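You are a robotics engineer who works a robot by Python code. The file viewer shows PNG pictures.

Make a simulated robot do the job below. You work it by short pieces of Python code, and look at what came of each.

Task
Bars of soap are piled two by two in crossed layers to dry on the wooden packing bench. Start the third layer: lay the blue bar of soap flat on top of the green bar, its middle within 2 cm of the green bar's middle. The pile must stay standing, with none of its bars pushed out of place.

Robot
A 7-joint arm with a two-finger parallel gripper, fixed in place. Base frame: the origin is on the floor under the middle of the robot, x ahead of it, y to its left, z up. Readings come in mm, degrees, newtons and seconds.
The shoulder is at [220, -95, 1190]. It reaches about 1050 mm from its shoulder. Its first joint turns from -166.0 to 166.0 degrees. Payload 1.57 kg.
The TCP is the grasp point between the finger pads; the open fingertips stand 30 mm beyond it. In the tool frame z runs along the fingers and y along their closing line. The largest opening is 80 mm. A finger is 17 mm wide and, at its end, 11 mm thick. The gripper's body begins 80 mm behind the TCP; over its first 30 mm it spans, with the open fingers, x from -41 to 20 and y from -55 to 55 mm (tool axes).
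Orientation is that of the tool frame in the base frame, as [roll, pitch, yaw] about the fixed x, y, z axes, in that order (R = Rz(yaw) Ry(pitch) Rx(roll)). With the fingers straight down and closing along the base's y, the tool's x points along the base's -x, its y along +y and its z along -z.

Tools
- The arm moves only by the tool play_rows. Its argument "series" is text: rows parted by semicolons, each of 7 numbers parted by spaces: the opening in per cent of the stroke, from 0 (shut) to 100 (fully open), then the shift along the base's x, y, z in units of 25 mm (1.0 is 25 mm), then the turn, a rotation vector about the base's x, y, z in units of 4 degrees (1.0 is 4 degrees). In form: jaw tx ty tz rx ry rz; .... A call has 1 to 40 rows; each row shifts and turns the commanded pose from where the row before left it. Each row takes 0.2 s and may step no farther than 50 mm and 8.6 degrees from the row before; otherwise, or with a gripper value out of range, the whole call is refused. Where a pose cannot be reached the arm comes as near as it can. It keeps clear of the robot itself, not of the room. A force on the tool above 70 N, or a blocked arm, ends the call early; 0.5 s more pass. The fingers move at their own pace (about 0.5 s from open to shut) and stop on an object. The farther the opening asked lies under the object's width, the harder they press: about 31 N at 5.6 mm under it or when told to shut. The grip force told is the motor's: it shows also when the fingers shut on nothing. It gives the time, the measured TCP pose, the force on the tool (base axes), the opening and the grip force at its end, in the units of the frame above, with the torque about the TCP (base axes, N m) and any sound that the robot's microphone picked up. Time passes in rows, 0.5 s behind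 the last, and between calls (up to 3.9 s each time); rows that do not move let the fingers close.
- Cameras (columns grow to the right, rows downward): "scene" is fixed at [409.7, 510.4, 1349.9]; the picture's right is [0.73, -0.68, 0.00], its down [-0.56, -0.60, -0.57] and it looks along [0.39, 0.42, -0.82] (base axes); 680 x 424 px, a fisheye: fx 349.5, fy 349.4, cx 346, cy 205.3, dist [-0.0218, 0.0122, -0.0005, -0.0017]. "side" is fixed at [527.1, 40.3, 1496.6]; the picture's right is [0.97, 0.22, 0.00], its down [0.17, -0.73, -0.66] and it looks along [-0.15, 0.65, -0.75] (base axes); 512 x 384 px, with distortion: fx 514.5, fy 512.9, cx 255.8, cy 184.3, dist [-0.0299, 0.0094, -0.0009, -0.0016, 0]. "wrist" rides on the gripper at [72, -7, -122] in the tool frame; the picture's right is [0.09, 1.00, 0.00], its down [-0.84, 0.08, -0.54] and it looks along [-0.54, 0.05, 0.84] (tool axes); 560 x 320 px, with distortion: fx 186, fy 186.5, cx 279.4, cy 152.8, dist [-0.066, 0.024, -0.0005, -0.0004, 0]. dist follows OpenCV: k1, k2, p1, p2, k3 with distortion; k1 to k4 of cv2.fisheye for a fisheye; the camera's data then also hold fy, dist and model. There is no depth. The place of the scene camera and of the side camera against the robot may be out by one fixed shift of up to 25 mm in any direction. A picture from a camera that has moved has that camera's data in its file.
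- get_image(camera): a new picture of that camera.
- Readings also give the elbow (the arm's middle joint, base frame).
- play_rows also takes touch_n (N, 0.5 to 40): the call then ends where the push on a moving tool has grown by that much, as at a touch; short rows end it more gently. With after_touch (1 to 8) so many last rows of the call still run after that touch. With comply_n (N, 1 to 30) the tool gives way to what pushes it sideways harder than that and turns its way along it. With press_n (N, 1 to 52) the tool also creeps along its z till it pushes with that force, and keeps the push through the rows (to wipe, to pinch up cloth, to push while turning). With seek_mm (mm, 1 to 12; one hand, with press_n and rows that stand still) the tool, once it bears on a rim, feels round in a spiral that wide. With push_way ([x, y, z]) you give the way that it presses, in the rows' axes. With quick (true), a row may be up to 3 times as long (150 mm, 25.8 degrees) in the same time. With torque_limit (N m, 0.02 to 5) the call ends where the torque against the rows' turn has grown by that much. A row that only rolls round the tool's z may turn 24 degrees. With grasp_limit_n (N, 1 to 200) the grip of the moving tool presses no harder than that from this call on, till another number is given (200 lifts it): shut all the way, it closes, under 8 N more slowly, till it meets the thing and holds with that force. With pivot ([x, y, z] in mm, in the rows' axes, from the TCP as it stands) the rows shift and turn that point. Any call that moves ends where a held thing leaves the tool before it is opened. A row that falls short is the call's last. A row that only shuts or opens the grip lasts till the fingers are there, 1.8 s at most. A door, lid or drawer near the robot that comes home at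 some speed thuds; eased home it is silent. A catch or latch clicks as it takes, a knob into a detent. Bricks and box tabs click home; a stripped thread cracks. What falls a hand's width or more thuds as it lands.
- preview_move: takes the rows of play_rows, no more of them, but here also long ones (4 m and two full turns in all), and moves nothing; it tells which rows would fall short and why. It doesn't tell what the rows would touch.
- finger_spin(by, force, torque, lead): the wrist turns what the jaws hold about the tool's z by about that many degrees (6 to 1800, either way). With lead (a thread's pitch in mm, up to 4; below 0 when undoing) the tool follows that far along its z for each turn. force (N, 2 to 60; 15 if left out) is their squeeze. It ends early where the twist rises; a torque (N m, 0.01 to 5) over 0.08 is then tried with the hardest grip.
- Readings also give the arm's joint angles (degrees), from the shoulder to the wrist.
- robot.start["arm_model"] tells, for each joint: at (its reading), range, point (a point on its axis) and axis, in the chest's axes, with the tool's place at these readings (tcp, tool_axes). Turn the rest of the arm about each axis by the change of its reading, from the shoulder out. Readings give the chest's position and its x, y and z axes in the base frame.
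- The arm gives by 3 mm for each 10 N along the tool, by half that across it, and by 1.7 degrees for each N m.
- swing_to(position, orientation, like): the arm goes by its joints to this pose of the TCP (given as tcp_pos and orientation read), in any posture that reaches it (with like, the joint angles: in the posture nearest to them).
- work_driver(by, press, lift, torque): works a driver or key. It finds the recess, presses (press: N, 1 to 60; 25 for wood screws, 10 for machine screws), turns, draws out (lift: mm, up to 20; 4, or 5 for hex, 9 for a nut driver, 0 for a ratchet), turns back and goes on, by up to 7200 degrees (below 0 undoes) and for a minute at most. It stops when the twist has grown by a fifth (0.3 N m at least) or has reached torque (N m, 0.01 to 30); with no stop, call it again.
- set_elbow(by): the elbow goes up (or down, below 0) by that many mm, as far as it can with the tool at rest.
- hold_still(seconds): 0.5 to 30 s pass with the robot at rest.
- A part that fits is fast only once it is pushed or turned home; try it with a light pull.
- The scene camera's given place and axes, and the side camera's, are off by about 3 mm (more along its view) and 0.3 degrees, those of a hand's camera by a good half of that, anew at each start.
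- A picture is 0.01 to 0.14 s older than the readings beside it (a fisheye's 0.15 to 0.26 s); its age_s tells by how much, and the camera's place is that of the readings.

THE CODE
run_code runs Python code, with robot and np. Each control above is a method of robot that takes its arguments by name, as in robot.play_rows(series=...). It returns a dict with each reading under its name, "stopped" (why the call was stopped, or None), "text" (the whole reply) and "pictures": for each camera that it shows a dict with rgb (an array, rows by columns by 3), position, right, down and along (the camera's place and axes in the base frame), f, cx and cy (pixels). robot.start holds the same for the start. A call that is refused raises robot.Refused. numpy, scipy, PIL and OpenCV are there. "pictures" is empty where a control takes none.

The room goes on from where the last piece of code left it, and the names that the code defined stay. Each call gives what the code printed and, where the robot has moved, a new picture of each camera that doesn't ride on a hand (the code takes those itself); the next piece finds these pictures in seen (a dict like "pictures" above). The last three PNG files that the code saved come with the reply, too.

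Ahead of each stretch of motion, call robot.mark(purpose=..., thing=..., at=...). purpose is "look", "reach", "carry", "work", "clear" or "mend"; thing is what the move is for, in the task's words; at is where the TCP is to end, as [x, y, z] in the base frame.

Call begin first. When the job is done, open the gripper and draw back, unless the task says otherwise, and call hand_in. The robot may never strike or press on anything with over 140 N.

Request:
begin()

```text
The code runs in /workdir/runs/start0.
time_s: 0.0
tcp_pos: [214.2, 499.0, 1116.2]
orientation: [180.0, 0.1, 180.0]
ft_force: [0.0, -0.1, -1.1]
ft_torque: [-0.01, -0.01, -0.02]
finger_gap: 80.1
gripper_force: 0.2
joint angles: [-91.7, 31.5, -1.6, 95.2, -15.8, 62.4, 72.8]
elbow: [212.4, 166.4, 1539.7]
chest position: [220.1, 0.5, 1189.4]
chest axes: [[1.0, 0.0004, -0.0006], [-0.0004, 1.0, -0.0007], [0.0006, 0.0007, 1.0]]
at 0 s; pictures: scene, side
```

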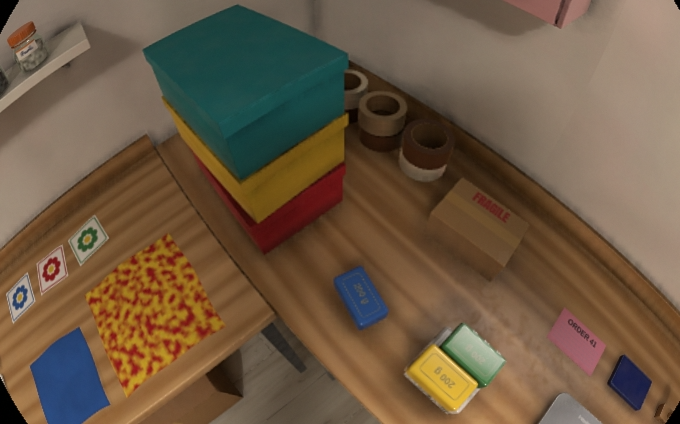

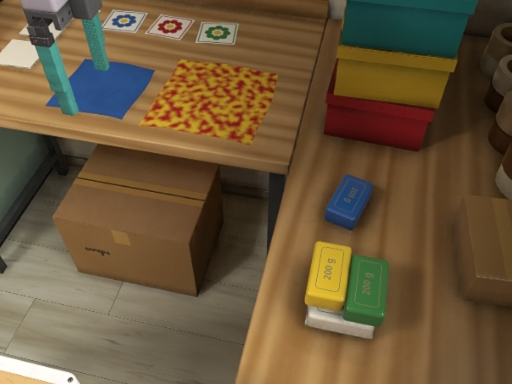

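```python
import cv2
from PIL import Image
print(robot.start.keys())
for k,v in robot.start.items():
    if k not in('pictures',): print(k,v)
P=robot.start['pictures']
for k,v in P.items():
    print(k,{a:b for a,b in v.items() if a!='rgb'})
def crop(rgb,x0,y0,x1,y1,s,name):
    im=cv2.resize(rgb[y0:y1,x0:x1],None,fx=s,fy=s,interpolation=cv2.INTER_CUBIC)
    Image.fromarray(im).save(name)
crop(P['scene']['rgb'],320,250,520,424,6,'a.png')
crop(P['side']['rgb'],280,160,420,350,6,'b.png')
w=robot.get_image(camera='wrist')
print(w.keys()); W0=w['pictures']['wrist']
print({a:b for a,b in W0.items() if a!='rgb'})
crop(W0['rgb'],0,0,560,320,2,'c.png')
```

```text
dict_keys(['stopped', 'text', 'time_s', 'tcp_pos', 'orientation', 'ft_force', 'ft_torque', 'finger_gap', 'gripper_force', 'joint angles', 'elbow', 'chest position', 'chest axes', 'pictures', 'arm_model'])
stopped None
text time_s: 0.0
tcp_pos: [214.2, 499.0, 1116.2]
orientation: [180.0, 0.1, 180.0]
ft_force: [0.0, -0.1, -1.1]
ft_torque: [-0.01, -0.01, -0.02]
finger_gap: 80.1
gripper_force: 0.2
joint angles: [-91.7, 31.5, -1.6, 95.2, -15.8, 62.4, 72.8]
elbow: [212.4, 166.4, 1539.7]
chest position: [220.1, 0.5, 1189.4]
chest axes: [[1.0, 0.0004, -0.0006], [-0.0004, 1.0, -0.0007], [0.0006, 0.0007, 1.0]]
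time_s 0.0
tcp_pos [214.2, 499.0, 1116.2]
orientation [180.0, 0.1, 180.0]
ft_force [0.0, -0.1, -1.1]
ft_torque [-0.01, -0.01, -0.02]
finger_gap 80.1
gripper_force 0.2
joint angles [-91.7, 31.5, -1.6, 95.2, -15.8, 62.4, 72.8]
elbow [212.4, 166.4, 1539.7]
chest position [220.1, 0.5, 1189.4]
chest axes [[1.0, 0.0004, -0.0006], [-0.0004, 1.0, -0.0007], [0.0006, 0.0007, 1.0]]
arm_model {'at': [-91.68, 31.46, -1.61, 95.19, -15.83, 62.44, 72.8], 'range': [[-164.0, 164.0], [-84.0, 118.0], [-147.0, 147.0], [2.0, 147.0], [-164.0, 164.0], [-164.0, 164.0], [-172.0, 172.0]], 'point': [[-0.6, -95.7, -149.5], [-0.7, -95.8, 0.5], [-2.8, -27.9, 111.8], [-7.4, 165.3, 350.3], [-7.5, 288.5, 309.3], [-6.2, 498.9, 153.0], [-6.2, 498.9, 83.0]], 'axis': [[0.0006, 0.0007, -1.0], [-0.9996, -0.0293, -0.0006], [-0.0158, 0.5211, 0.8533], [-0.9999, -0.0053, -0.0152], [0.0048, 0.8028, -0.5962], [-0.827, 0.2563, -0.5005], [0.0007, 0.0011, -1.0]], 'slides': [False, False, False, False, False, False, False], 'tcp': [-6.1, 499.1, -72.0], 'tool_axes': [[-1.0, -0.0004, -0.0007], [-0.0004, 1.0, 0.0011], [0.0007, 0.0011, -1.0]]}
scene {'position': array([ 409.7,  510.4, 1349.9]), 'right': array([ 0.732 , -0.6813,  0.    ]), 'down': array([-0.5606, -0.6023, -0.5683]), 'along': array([ 0.3872,  0.416 , -0.8228]), 'f': 349.5, 'cx': 346.0, 'cy': 205.3, 'fy': 349.4, 'dist': array([-0.0218,  0.0122, -0.0005, -0.0017]), 'model': 'fisheye', 'age_s': 0.252}
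wrist {'position': array([ 143.2,  494.9, 1238.2]), 'right': array([-9.370e-02,  9.956e-01,  2.000e-04]), 'down': array([0.8361, 0.0786, 0.5429]), 'along': array([ 0.5405,  0.051 , -0.8398]), 'f': 186.0, 'cx': 279.4, 'cy': 152.8, 'fy': 186.5, 'dist': array([-0.066 ,  0.024 , -0.0005, -0.0004,  0.    ]), 'model': 'radial', 'age_s': 0.022}
side {'position': array([ 527.1,   40.3, 1496.6]), 'right': array([0.9746, 0.2238, 0.    ]), 'down': array([ 0.1676, -0.7298, -0.6628]), 'along': array([-0.1484,  0.646 , -0.7488]), 'f': 514.5, 'cx': 255.8, 'cy': 184.3, 'fy': 512.9, 'dist': array([-0.0299,  0.0094, -0.0009, -0.0016,  0.    ]), 'model': 'radial', 'age_s': 0.068}
dict_keys(['stopped', 'text', 'taken', 'pictures'])
{'position': array([ 143.2,  494.9, 1238.2]), 'right': array([-9.370e-02,  9.956e-01,  2.000e-04]), 'down': array([0.8361, 0.0786, 0.5429]), 'along': array([ 0.5405,  0.051 , -0.8398]), 'f': 186.0, 'cx': 279.4, 'cy': 152.8, 'fy': 186.5, 'dist': array([-0.066 ,  0.024 , -0.0005, -0.0004,  0.    ]), 'model': 'radial', 'age_s': 0.022}
at 0 s; pictures: a.png, b.png, c.png
```

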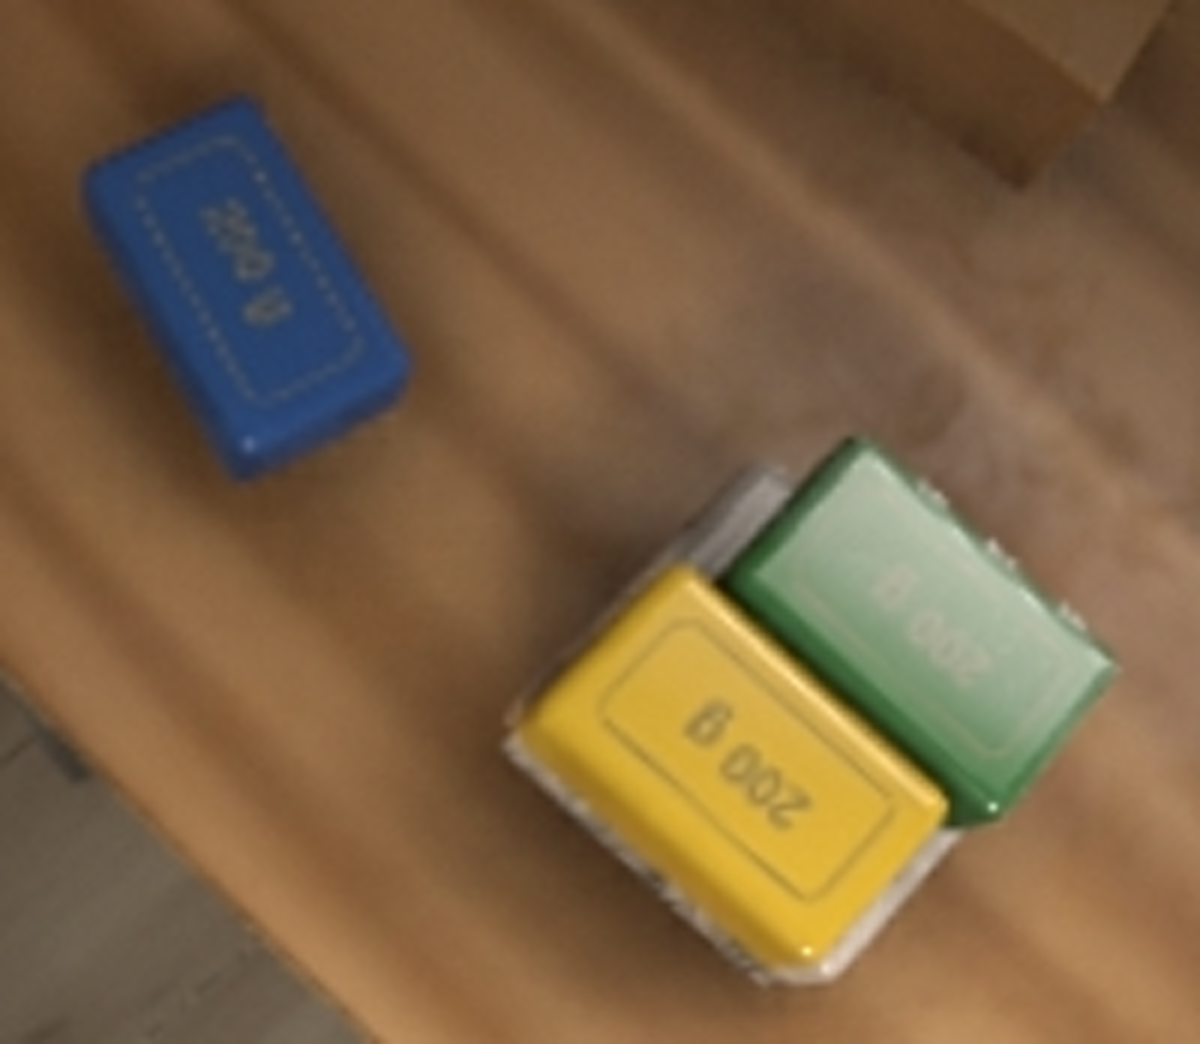

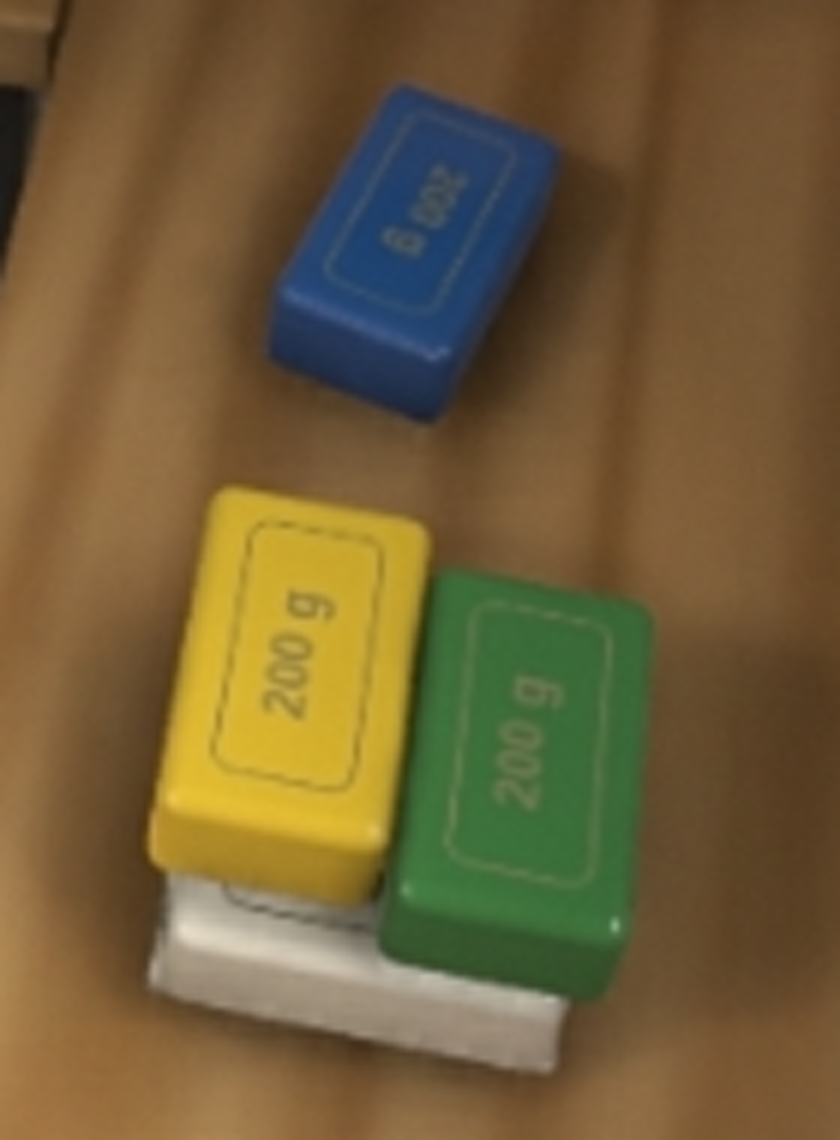

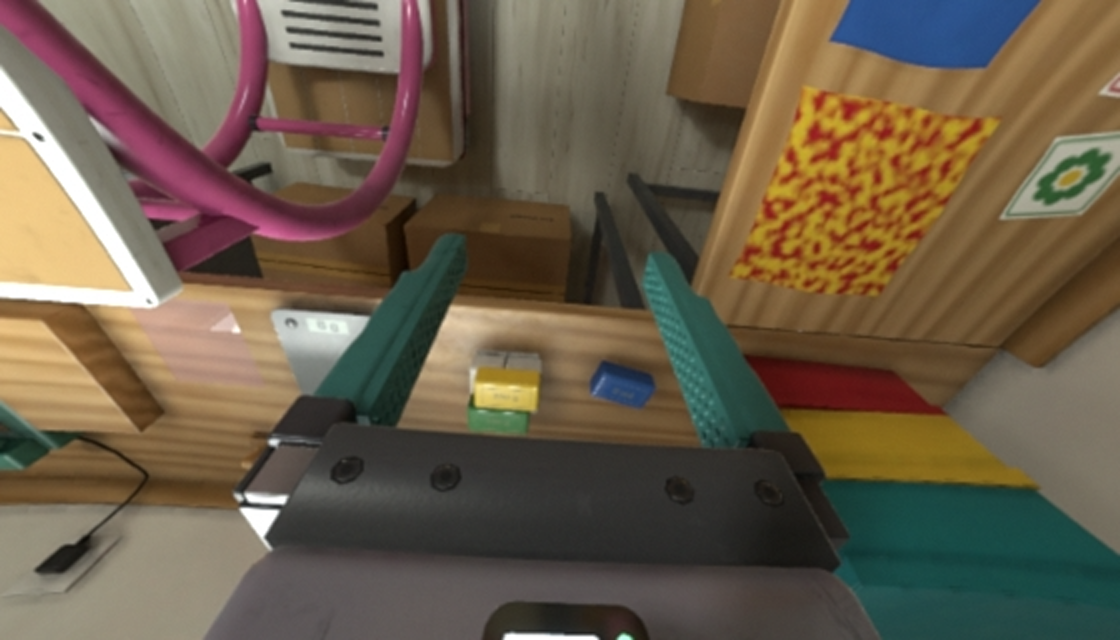

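```python
from scipy.optimize import least_squares
from scipy.spatial.transform import Rotation as Ro
def Rc(c): 
    M=np.array([c['right'],c['down'],c['along']],float)
    u,s,vt=np.linalg.svd(M); return u@vt
def Kc(c): return np.array([[c['f'],0,c['cx']],[0,c['fy'],c['cy']],[0,0,1.]])
def proj(c,X,sh=np.zeros(3)):
    X=np.atleast_2d(X).astype(float); Y=(X-c['position']-sh)@Rc(c).T
    if c['model']=='fisheye':
        return cv2.fisheye.projectPoints(Y[None],np.zeros(3),np.zeros(3),Kc(c),np.array(c['dist'],float))[0].reshape(-1,2)
    return cv2.projectPoints(Y,np.zeros(3),np.zeros(3),Kc(c),np.array(c['dist'],float))[0].reshape(-1,2)
def ray(c,uv):
    uv=np.array(uv,float).reshape(-1,1,2)
    if c['model']=='fisheye': n=cv2.fisheye.undistortPoints(uv,Kc(c),np.array(c['dist'],float))
    else: n=cv2.undistortPointsIter(uv,Kc(c),np.array(c['dist'],float),None,None,(3,100,1e-9))
    n=n.reshape(-1,2); d=np.c_[n,np.ones(len(n))]@Rc(c); return d/np.linalg.norm(d,axis=1)[:,None]
def tri(obs):
    A=np.zeros((3,3));b=np.zeros(3)
    for c,uv in obs:
        d=ray(c,uv)[0];M=np.eye(3)-np.outer(d,d);A+=M;b+=M@c['position']
    X=np.linalg.solve(A,b)
    return X,[np.round(proj(c,X)[0]-uv,1) for c,uv in obs]
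def onz(c,uv,z,sh=np.zeros(3)):
    d=ray(c,uv);p=c['position']+sh;return p+d*((z-p[2])/d[:,2])[:,None]
S0,D0=P['scene'],P['side']
def uc(u,v,x0,y0,s): return np.array([(u+.5)/s-.5+x0,(v+.5)/s-.5+y0])
sc=lambda u,v:uc(u,v,320,250,6); sd=lambda u,v:uc(u,v,280,160,6)
pts={'blue c':((247,268),(422,212)),'yel c':((748,760),(297,655)),'grn c':((930,628),(529,742)),
'y1':((690,612),(385,535)),'y2':((592,706),(252,515)),'y3':((815,907),(207,768)),'y4':((900,803),(350,797)),
'b1':((240,128),(522,150)),'b2':((128,183),(412,105)),'b3':((257,413),(318,277)),'b4':((370,352),(430,322))}
for k,(a,b) in pts.items(): print(k,*tri([(S0,sc(*a)),(D0,sd(*b))]))
crop(D0['rgb'],0,0,140,130,7,'a.png')
crop(W0['rgb'],220,160,340,230,9,'b.png')
T=np.array(robot.start['tcp_pos'])
for s in(-1,1):
    print(proj(D0,[T+[0,s*40,-30],T+[0,s*51,-30]])*7+3)
```

```text
blue c [557.41502675 634.94706871 822.0365675 ] [array([-0.1,  0.3]), array([ 0.3, -0.1])]
yel c [541.66816506 452.92465846 862.08447129] [array([-0.3,  0.6]), array([ 0.7, -0.1])]
grn c [597.22169242 440.59227928 862.22767442] [array([ 0., -0.]), array([-0.,  0.])]
y1 [557.67467572 488.46291667 867.36643906] [array([-0.2,  0.3]), array([ 0.4, -0.1])]
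y2 [525.41732467 489.61304847 864.15568035] [array([-0.4,  0.7]), array([ 0.7, -0.1])]
y3 [525.50752791 416.44336002 863.93635782] [array([-0.4,  0.8]), array([ 0.8, -0.1])]
y4 [558.69911059 417.29710467 861.86830554] [array([-0.3,  0.5]), array([ 0.6, -0.1])]
b1 [583.9396662  665.49909722 822.35612153] [array([-0.3,  0.6]), array([ 0.6, -0.2])]
b2 [550.21319181 673.85490721 824.49264319] [array([-0.2,  0.4]), array([ 0.4, -0.1])]
b3 [531.19877696 603.90202603 822.32119391] [array([-0.1,  0.2]), array([ 0.2, -0.1])]
b4 [564.08981617 595.47870066 821.69470557] [array([-0.2,  0.4]), array([ 0.4, -0.1])]
[[577.08593528 799.30865178]
 [548.81476169 840.23675176]]
[[765.11769991 527.58583926]
 [788.77667978 493.4570508 ]]
at 0 s; pictures: a.png, b.png
```

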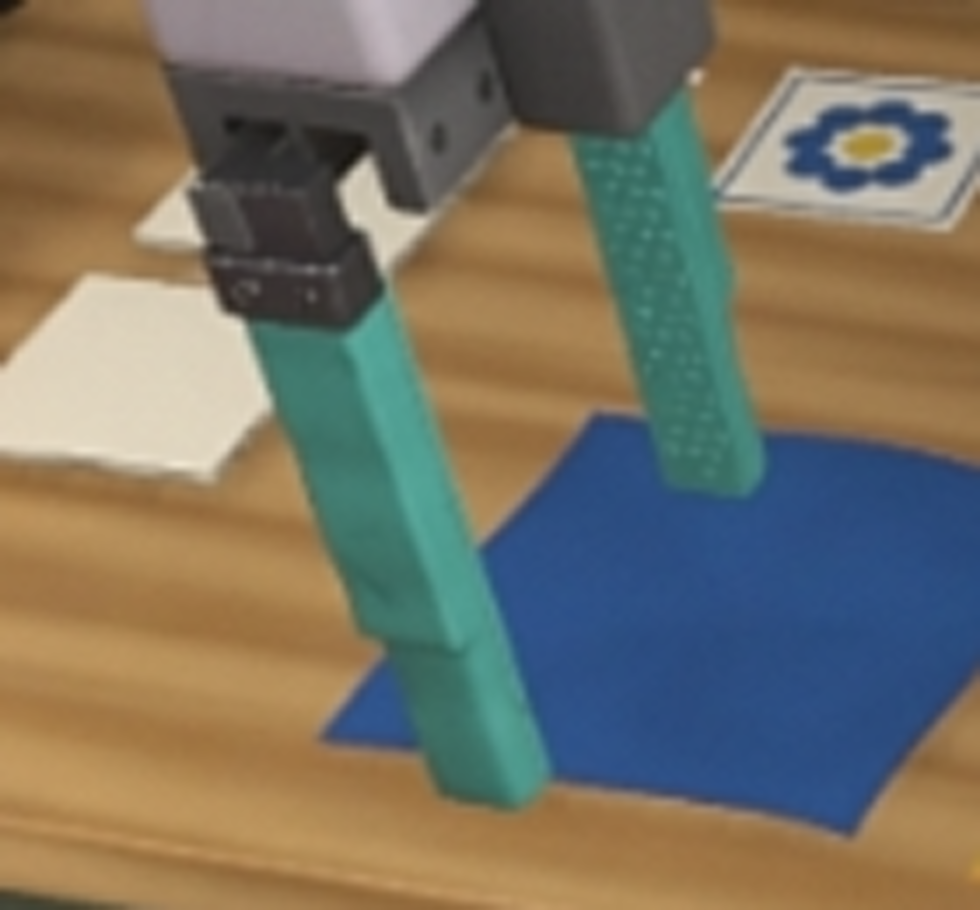

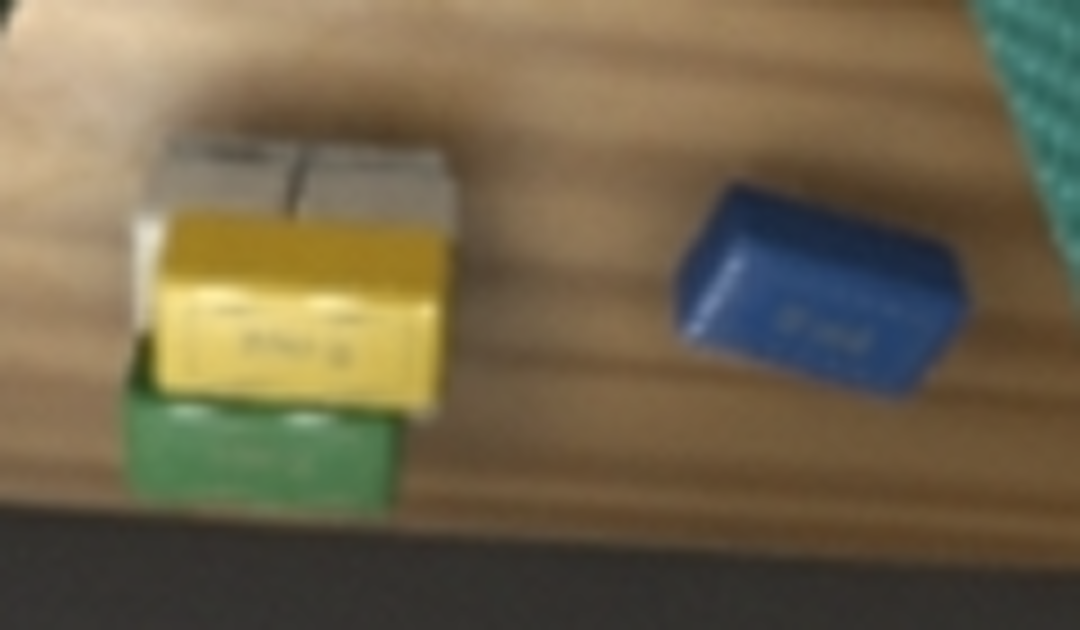

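```python
wr=lambda u,v:uc(u,v,220,160,9)
wobs={'blue c':(825,332),'yel c':(297,350),'grn c':(263,460)}
fing=[(T+[0,-51,-30],uc(483,806,0,0,7)),(T+[0,40,-30],uc(708,496,0,0,7))]
def res(x):
    sh=x[:3];r=[]
    for i,k in enumerate(wobs):
        X=x[3+3*i:6+3*i]
        r+=list(proj(S0,X,sh)[0]-sc(*pts[k][0]))+list(proj(D0,X,sh)[0]-sd(*pts[k][1]))+list(2*(proj(W0,X)[0]-wr(*wobs[k])))
    for X,uv in fing: r+=list(proj(D0,X,sh)[0]-uv)
    return np.array(r)
s=least_squares(res,np.r_[0,0,0,557,635,822,541,452,862,597,440,862.])
print(s.x.round(1),s.fun.round(1)); print(np.sqrt(np.diag(np.linalg.inv(s.jac.T@s.jac))).round(1))
SH=s.x[:3]
```

```text
[ 10.4   1.5  -5.8 567.8 636.2 818.  552.2 454.5 857.3 607.8 442.7 856.7] [ 0.   0.   0.4 -0.6 -0.4 -0.5 -0.1  0.4  0.8 -0.5 -0.3 -0.4 -0.2 -0.4
  0.2 -0.4 -0.8 -0.5 -0.4  0.8 -0.6  0.5]
[1.  1.1 1.1 1.7 1.4 2.5 1.5 1.1 1.9 1.6 1.1 1.9]
at 0 s; pictures: none, as the robot has not moved
```

```python
def shifted(c,sh):
    d=dict(c); d['position']=np.array(c['position'])+sh; return d
S,D=shifted(S0,SH),shifted(D0,SH)
def boxpts(cx,cy,zt,yaw,L,Wd,H,r=0):
    R=Ro.from_euler('z',yaw,degrees=True).as_matrix()
    C=np.array([[a*(L/2-r),b*(Wd/2-r),c*(H/2-r)] for c in(1,-1) for a,b in((1,1),(1,-1),(-1,-1),(-1,1))])
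    if r>0:
        g=np.array([[i,j,k] for i in(0,.4,1) for j in(0,.4,1) for k in(0,.4,1) if max(i,j,k)==1]);g=g/np.linalg.norm(g,axis=1)[:,None]
        C=np.concatenate([c+r*g*np.sign(c) for c in C])
    return C@R.T+[cx,cy,zt-H/2]
def contour(c,kind,roi,s=6):
    x0,y0,x1,y1=roi
    im=cv2.resize(c['rgb'][y0:y1,x0:x1],None,fx=s,fy=s,interpolation=cv2.INTER_CUBIC).astype(float)
    R,G,B=im[...,0],im[...,1],im[...,2]
    m={'b':(B-R)>3,'g':(G-R)>0,'y':((G-B)/(R+G+B+1)>.27)&(R>G)}[kind].astype(np.uint8)
    m=cv2.morphologyEx(m,cv2.MORPH_OPEN,np.ones((7,7),np.uint8))
    cs,_=cv2.findContours(m,cv2.RETR_EXTERNAL,cv2.CHAIN_APPROX_NONE)
    k=max(cs,key=cv2.contourArea)[::8,0].astype(float)
    return (k+.5)/s-.5+[x0,y0]
from scipy.spatial import ConvexHull
def sdist(c,X,k):
    h=ConvexHull(proj(c,X)); return (k@h.equations[:,:2].T+h.equations[:,2]).max(1)
def draw(c,roi,boxes,ks,name,s=6):
    x0,y0,x1,y1=roi
    im=cv2.resize(c['rgb'][y0:y1,x0:x1],None,fx=s,fy=s,interpolation=cv2.INTER_CUBIC).copy()
    f=lambda p:tuple(int(round(v)) for v in (p-[x0,y0]+.5)*s-.5)
    for b in boxes:
        q=proj(c,boxpts(*b))
        for i,j in[(0,1),(1,2),(2,3),(3,0),(4,5),(5,6),(6,7),(7,4),(0,4),(1,5),(2,6),(3,7)]: cv2.line(im,f(q[i]),f(q[j]),(255,0,255),1)
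    for k in ks:
        for p in k: cv2.circle(im,f(p),1,(255,255,255),-1)
    Image.fromarray(im).save(name)
rS,rD,rW=(320,250,520,424),(280,160,420,350),(225,170,330,218)
KS={};fit={}
for kind,x0 in(('b',[568,636,818,74.5,92,52,36]),('g',[608,443,857,90,92,52,36]),('y',[552,454,857,90,92,52,36])):
    ob=[(S,contour(S,kind,rS)),(D,contour(D,kind,rD))]
    if kind=='b': ob.append((W0,contour(W0,kind,(290,175,332,210))))
    KS[kind]=ob
    s=least_squares(lambda x:np.concatenate([sdist(c,boxpts(*x,r=4),k) for c,k in ob]),x0,loss='cauchy',f_scale=.5,diff_step=None)
    fit[kind]=s.x; print(kind,s.x.round(1),np.median(abs(s.fun)).round(2))
draw(S,rS,fit.values(),[KS[k][0][1] for k in KS],'a.png')
draw(D,rD,fit.values(),[KS[k][1][1] for k in KS],'b.png')
draw(W0,(220,160,340,230),fit.values(),[KS['b'][2][1]],'c.png',9)
print('red box bottom', tri([(S,(265,254)),(D,(324,133))]), tri([(S,(342,201)),(D,(418,151))]))
print('yellow lid',tri([(S,(348,115)),(D,(457,60))]))
print('white frame',tri([(W0,(75,150)),(D,(70,379))]))
```

```text
b [567.9 636.9 817.3  74.4  92.3  52.9  34.4] 0.26
g [608.3 442.5 856.8  89.7  93.5  53.6  37.6] 0.18
y [551.5 451.1 855.8  90.2  95.1  49.9  18.7] 0.26
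red box bottom (array([501.24742824, 814.81804935, 786.73603346]), [array([-0.2,  0.4]), array([ 0.4, -0.1])]) (array([687.10619225, 810.06065088, 780.95643737]), [array([ 0.1, -0.4]), array([-0.3,  0.2])])
yellow lid (array([700.86870227, 808.87682781, 995.98962572]), [array([ 0.1, -0.7]), array([-0.5,  0.5])])
white frame (array([322.83701706, 183.05633989, 997.36855609]), [array([-1. , -0.5]), array([ 1.4, -0.4])])
at 0 s; pictures: a.png, b.png, c.png
```

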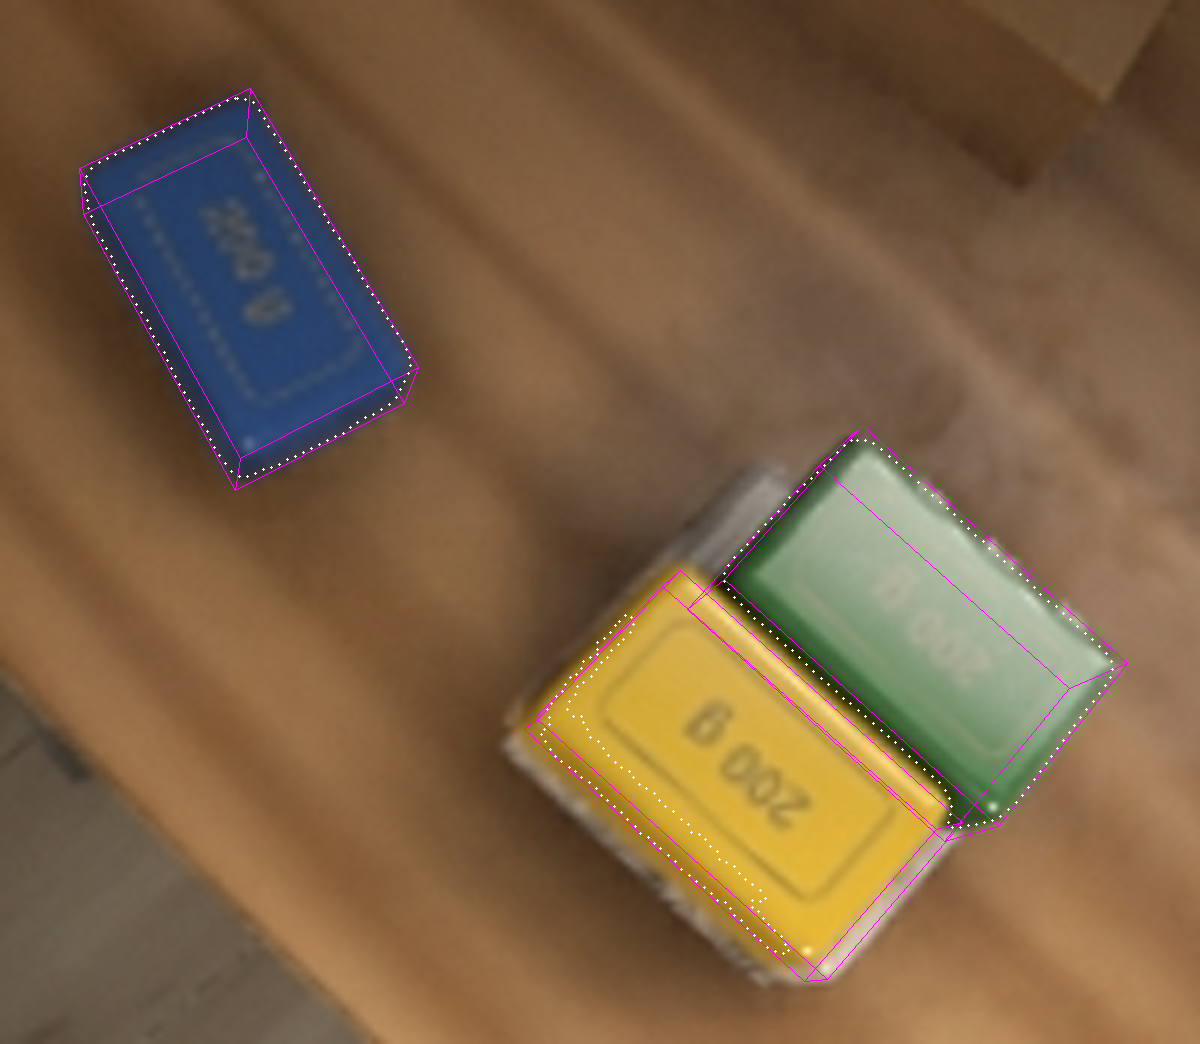

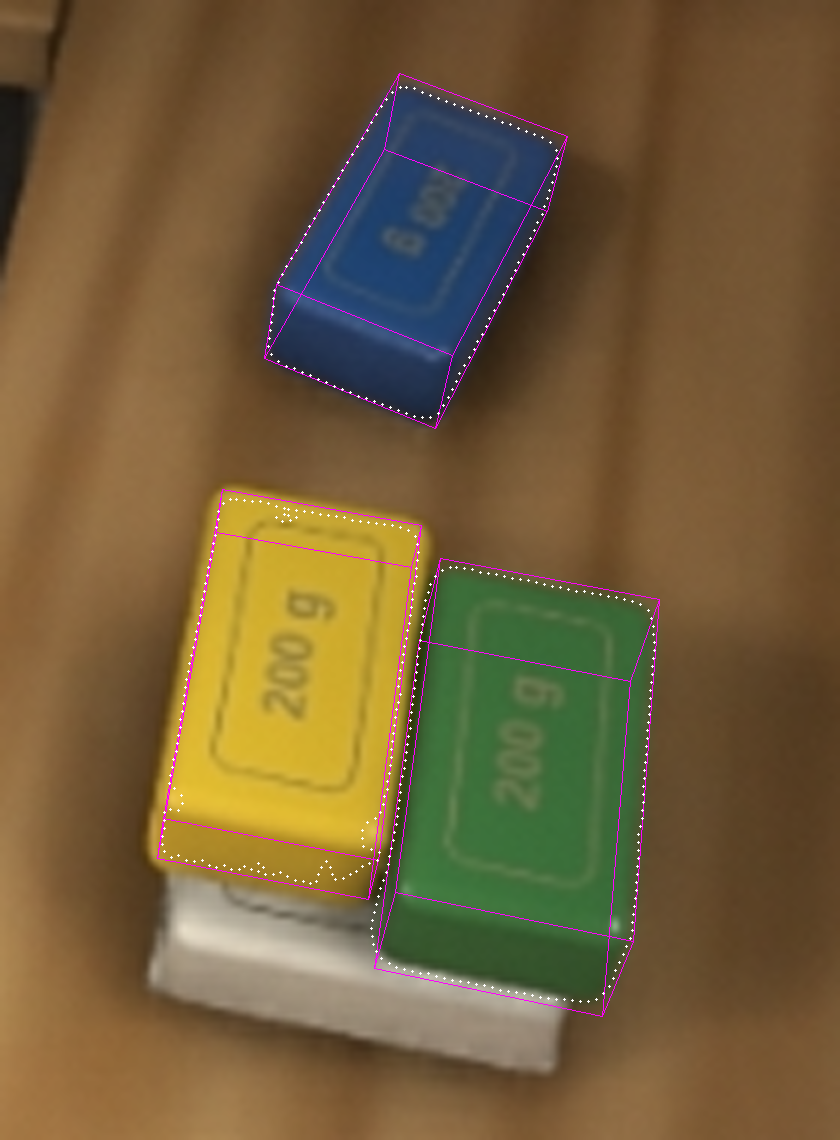

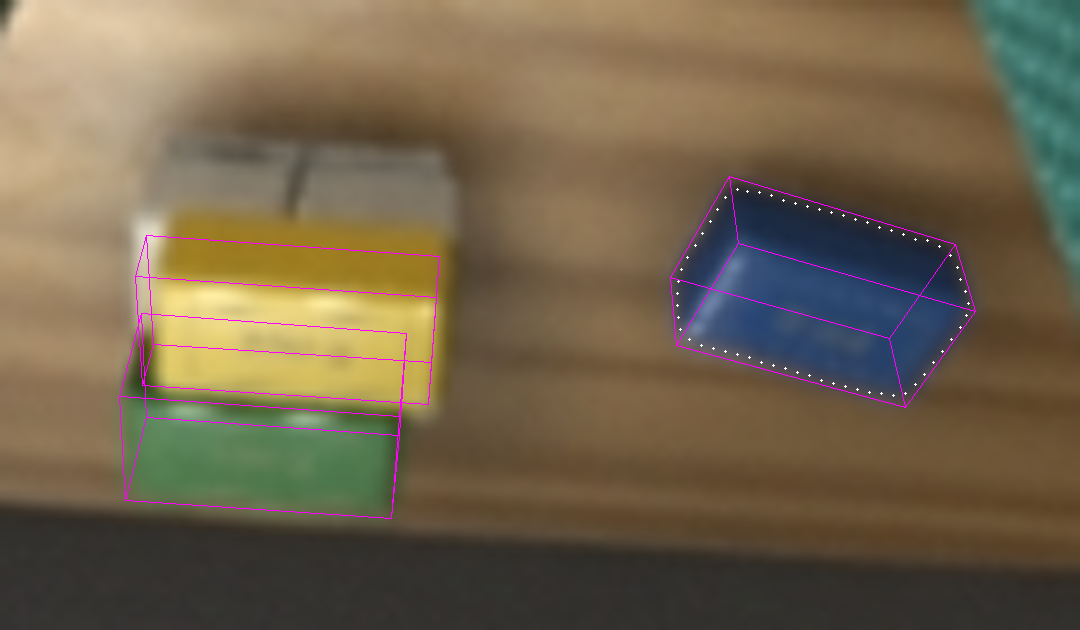

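```python
def Rdown(yaw): return Ro.from_euler('z',yaw,degrees=True)*Ro.from_euler('xyz',[180,0,180],degrees=True)
def bez(C,t):
    C=np.array(C,float)
    while len(C)>1: C=C[:-1]*(1-t)+C[1:]*t
    return C[0]
def ease(t): t=np.clip(t,0,1); return t*t*(3-2*t)
def path(C,R0,R1,n,jaw,rs=(0,1)):
    B=np.array([bez(C,t) for t in np.linspace(0,1,400)]);L=np.r_[0,np.cumsum(np.linalg.norm(np.diff(B,axis=0),axis=1))]
    t=np.linspace(0,1,n+1);Q=np.c_[[np.interp(ease(t)*L[-1],L,B[:,i]) for i in range(3)]].T
    rv=(R1*R0.inv()).as_rotvec(degrees=True);a=np.diff(ease((t-rs[0])/(rs[1]-rs[0])))
    return [[jaw,*(d/25),*(rv*k/4)] for d,k in zip(np.diff(Q,axis=0),a)],Q
ser=lambda rows:'; '.join(' '.join(f'{v:.4f}' for v in r) for r in rows)
R0=Ro.from_euler('xyz',robot.start['orientation'],degrees=True)
pre=np.array([568,637,885.])
rows1,Q=path([T,[450,590,1060],[568,637,980],pre],R0,Rdown(74.4),16,100)
print(Q.round(0)); print(np.abs(np.array(rows1)).max(0))
extra=[[100,0,0,-64/25,0,0,0],[100,0,0,80/25,0,0,0],[100,34/25,-194/25,0,0,0,-74.4/4],[100,0,0,-10/25,0,0,0],[100,0,0,100/25,0,0,0]]
print(robot.preview_move(series=ser(rows1+extra))['text'])
```

```text
[[ 214.  499. 1116.]
 [ 219.  501. 1115.]
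 [ 233.  506. 1112.]
 [ 254.  514. 1106.]
 [ 281.  525. 1099.]
 [ 313.  537. 1089.]
 [ 349.  551. 1077.]
 [ 386.  566. 1063.]
 [ 424.  580. 1046.]
 [ 461.  595. 1027.]
 [ 495.  608. 1005.]
 [ 524.  619.  980.]
 [ 546.  628.  953.]
 [ 560.  634.  927.]
 [ 566.  636.  905.]
 [ 568.  637.  890.]
 [ 568.  637.  885.]]
[1.00000000e+02 1.51639729e+00 5.91251390e-01 1.05969754e+00
 1.51378335e-03 1.99433591e-03 1.73466750e+00]
every row is in reach
at 0 s; pictures: scene, side
```

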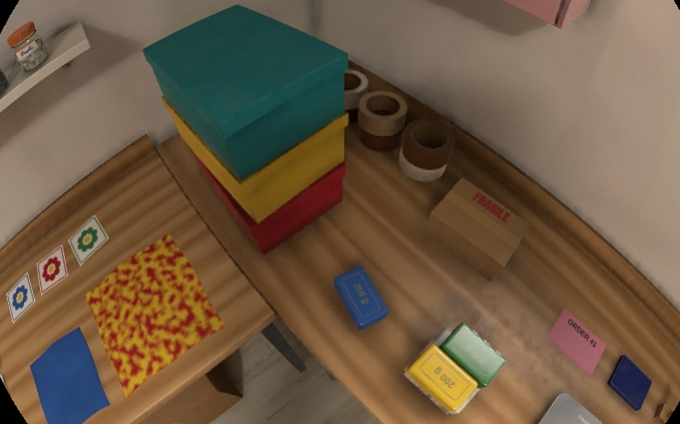

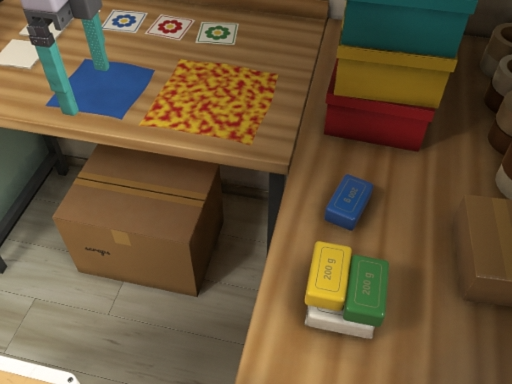

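```python
def Rlean(yaw,lean=10): return Ro.from_euler('z',yaw,degrees=True)*Ro.from_euler('y',-lean,degrees=True)*Ro.from_euler('xyz',[180,0,180],degrees=True)
Rg=Rlean(74.4); print(Rg.as_matrix().T.round(3))
u=np.array([np.cos(np.radians(74.4)),np.sin(np.radians(74.4)),0])
pre=np.array([568,637,880.])-2.5*u
rows1,Q=path([T,[450,590,1060],pre+[0,0,95],pre],R0,Rg,16,100)
pv=robot.preview_move(series=ser(rows1+[[100,0,0,-62/25,0,0,0]]))['text'];print(pv)
assert Rg.as_matrix()[1,2]>0 and 'every row is in reach' in pv
robot.mark(purpose='reach',thing='blue bar of soap',at=pre.tolist())
r1=robot.play_rows(series=ser(rows1)); print(r1['text'])
W1=robot.get_image(camera='wrist')['pictures']['wrist']
draw(W1,(0,0,560,320),[fit['b'],fit['g']],[],'c.png',2)
```

```text
[[-0.265 -0.949 -0.174]
 [-0.963  0.269  0.   ]
 [ 0.047  0.167 -0.985]]
every row is in reach
time_s: 4.3
tcp_pos: [568.0, 636.8, 881.0]
orientation: [179.9, 9.9, -105.7]
ft_force: [-0.5, 1.2, 0.8]
ft_torque: [0.01, 0.01, -0.01]
finger_gap: 80.1
gripper_force: 0.1
joint angles: [-58.3, 73.0, 14.3, 51.3, -30.3, 55.3, -17.9]
elbow: [434.9, 273.8, 1280.3]
joints allow a turn about the tool's z of: [230.0, -160.0]
chest position: [220.4, 0.8, 1189.3]
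chest axes: [[1.0, 0.0, -0.0009], [0.0, 1.0, -0.001], [0.0009, 0.001, 1.0]]
Traceback (most recent call last):
  File "code6", line 12, in <module>
    draw(W1,(0,0,560,320),[fit['b'],fit['g']],[],'c.png',2)
    ~~~~^^^^^^^^^^^^^^^^^^^^^^^^^^^^^^^^^^^^^^^^^^^^^^^^^^^
  File "code4", line 30, in draw
    for i,j in[(0,1),(1,2),(2,3),(3,0),(4,5),(5,6),(6,7),(7,4),(0,4),(1,5),(2,6),(3,7)]: cv2.line(im,f(q[i]),f(q[j]),(255,0,255),1)
                                                                                         ~~~~~~~~^^^^^^^^^^^^^^^^^^^^^^^^^^^^^^^^^^
cv2.error: OpenCV(4.12.0) :-1: error: (-5:Bad argument) in function 'line'
> Overload resolution failed:
>  - Can't parse 'pt2'. Sequence item with index 0 has a wrong type
>  - Can't parse 'pt2'. Sequence item with index 0 has a wrong type
at 4 s; pictures: scene, side
```

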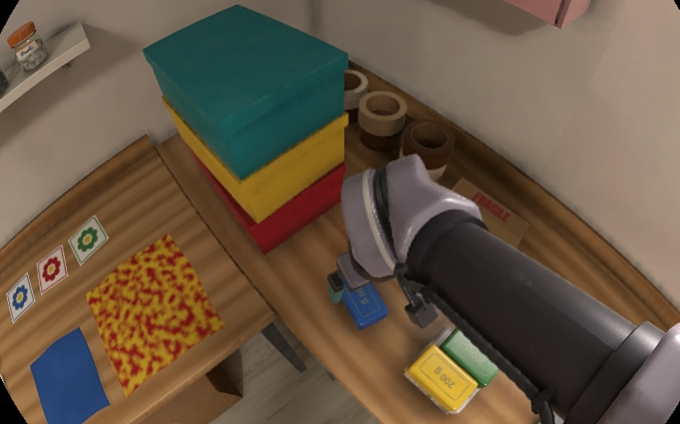

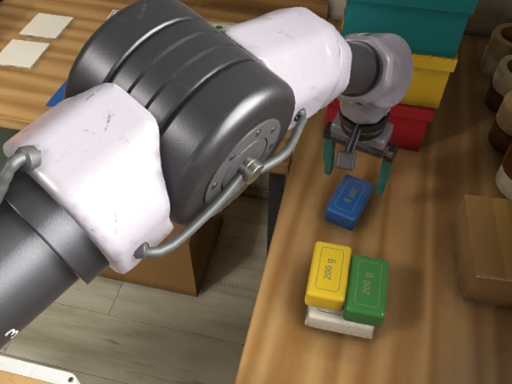

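```python
k1=contour(W1,'b',(180,0,380,200))
ob=KS['b']+[(W1,k1)]
def res(x):
    d=x[7:10]
    return np.concatenate([sdist(shifted(c,d) if i<2 else c,boxpts(*x[:7],r=4),k) for i,(c,k) in enumerate(ob)]+[d*.5])
s=least_squares(res,np.r_[fit['b'],0,0,0],loss='soft_l1',f_scale=.5);print(s.x.round(1),np.median(abs(s.fun)))
s2=least_squares(lambda x:sdist(W1,boxpts(*x,*fit['b'][4:],r=4),k1),fit['b'][:4],loss='soft_l1',f_scale=.5);print(s2.x.round(1))
draw(W1,(140,0,420,240),[fit['b']],[k1],'c.png',4)
```

```text
[5.688e+02 6.386e+02 8.176e+02 7.440e+01 9.090e+01 5.350e+01 3.510e+01
 1.000e+00 1.900e+00 3.000e-01] 0.27772553041509696
[568.9 638.9 817.6  74.2]
at 4 s; pictures: c.png
```

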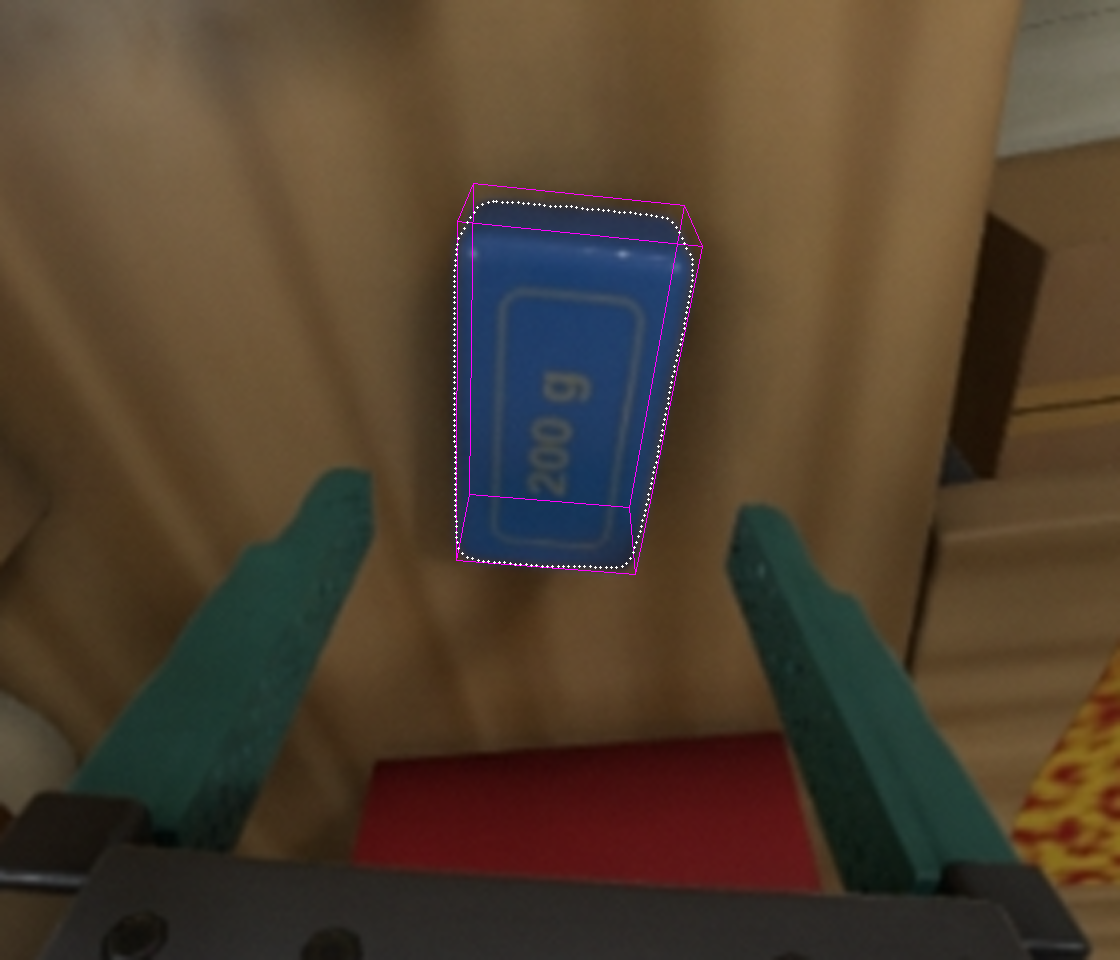

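```python
Bc=s.x[:7].copy()
g=np.r_[Bc[:2],820.5]-3*u
p=np.array(r1['tcp_pos'])
rows,_=path([p,g],Rg,Rg,6,100)
robot.mark(purpose='reach',thing='blue bar of soap',at=g.tolist())
r2=robot.play_rows(series=ser(rows+[[0,0,0,0,0,0,0]])); print(r2['text'])
W2=robot.get_image(camera='wrist')['pictures']['wrist']
draw(W2,(140,0,420,240),[Bc],[],'c.png',4)
```

```text
time_s: 6.9
tcp_pos: [567.3, 634.1, 820.2]
orientation: [-179.9, 9.6, -105.6]
ft_force: [0.7, 0.3, 1.0]
ft_torque: [-0.11, 0.05, -0.05]
finger_gap: 54.7
gripper_force: 30.9
joint angles: [-58.7, 79.0, 14.0, 47.9, -29.9, 52.3, -17.3]
elbow: [438.3, 281.8, 1235.2]
joints allow a turn about the tool's z of: [220.0, -160.0]
chest position: [220.5, 0.8, 1189.3]
chest axes: [[1.0, 0.0, -0.0009], [0.0, 1.0, -0.001], [0.0009, 0.001, 1.0]]
at 7 s; pictures: scene, side, c.png
```

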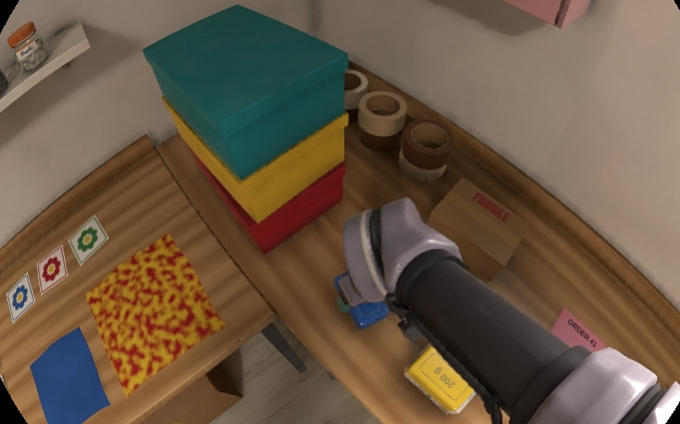

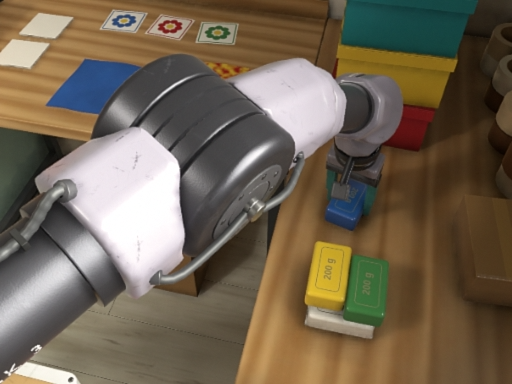

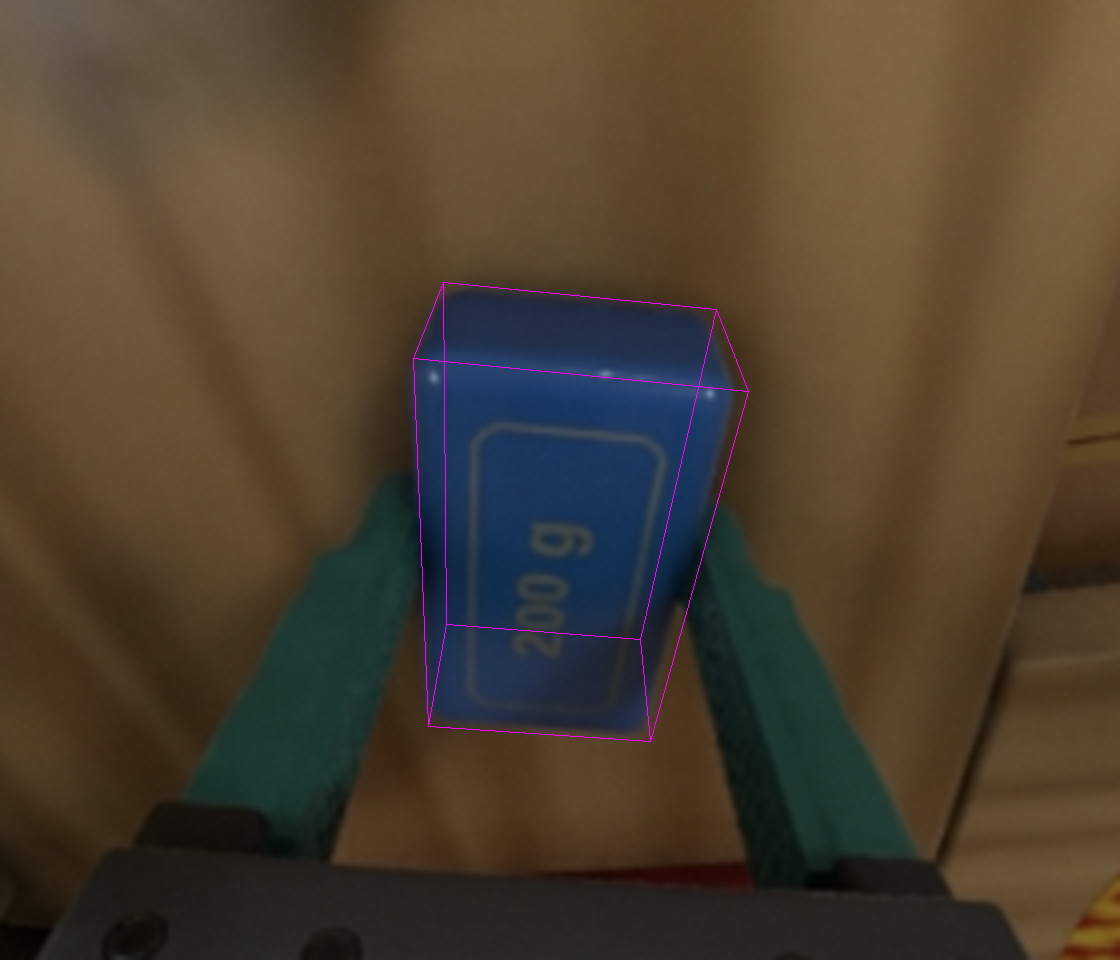

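```python
dsh=s.x[7:10].copy()
Gc=fit['g'].copy(); Gc[:3]+=dsh
p=np.array(r2['tcp_pos'])
pp=np.array([Gc[0]-7-4.7,Gc[1],914.])
Rp=Rlean(Gc[3]-90)
rows,Q=path([p,p+[0,0,150],pp+[0,0,75],pp],Rg,Rp,17,0,rs=(.1,.95))
yaw=74.4+np.r_[0,np.cumsum(np.array(rows)[:,6])*4]
ok=True
for q,y in zip(Q,yaw):
    c=boxpts(q[0]+4.7*np.cos(np.radians(y)),q[1]+4.7*np.sin(np.radians(y)),q[2]-2.6,y,92,55,36)
    print(q.round(),round(y),c[:,1].min().round(),c[:,2].min().round())
    if c[:,1].min()<540 and c[:,2].min()<872: ok=False
pv=robot.preview_move(series=ser(rows))['text'];print(pv,ok)
assert ok and 'every row is in reach' in pv
robot.mark(purpose='carry',thing='blue bar of soap',at=pp.tolist())
r3=robot.play_rows(series=ser(rows)); print(r3['text'])
W3=robot.get_image(camera='wrist')['pictures']['wrist']
draw(W3,(140,0,420,240),[Gc],[],'c.png',4)
```

```text
[567. 634. 820.] 74 587.0 782.0
[567. 634. 823.] 74 587.0 785.0
[567. 634. 831.] 74 587.0 793.0
[568. 632. 844.] 73 585.0 806.0
[568. 629. 861.] 69 581.0 822.0
[569. 622. 880.] 64 573.0 841.0
[571. 611. 900.] 58 562.0 861.0
[573. 596. 918.] 52 546.0 880.0
[577. 576. 934.] 44 527.0 896.0
[580. 553. 946.] 36 507.0 908.0
[584. 529. 954.] 29 485.0 915.0
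[588. 505. 957.] 21 465.0 918.0
[591. 483. 955.] 15 446.0 916.0
[594. 464. 948.] 9 431.0 909.0
[596. 452. 937.] 4 421.0 898.0
[597. 446. 925.] 1 418.0 887.0
[598. 444. 917.] 0 417.0 878.0
[598. 444. 914.] 0 417.0 875.0
every row is in reach True
time_s: 10.6
tcp_pos: [598.5, 445.6, 914.3]
orientation: [-179.7, 10.0, 180.0]
ft_force: [1.1, -0.4, -2.2]
ft_torque: [0.01, -0.01, -0.02]
finger_gap: 54.7
gripper_force: 30.8
joint angles: [-64.2, 53.4, -9.4, 89.7, -11.8, 37.5, 51.2]
elbow: [387.2, 239.5, 1415.7]
joints allow a turn about the tool's z of: [190.0, -250.0]
chest position: [220.5, 0.6, 1189.3]
chest axes: [[1.0, -0.0001, -0.0009], [0.0001, 1.0, -0.0009], [0.0009, 0.0009, 1.0]]
at 11 s; pictures: scene, side, c.png
```

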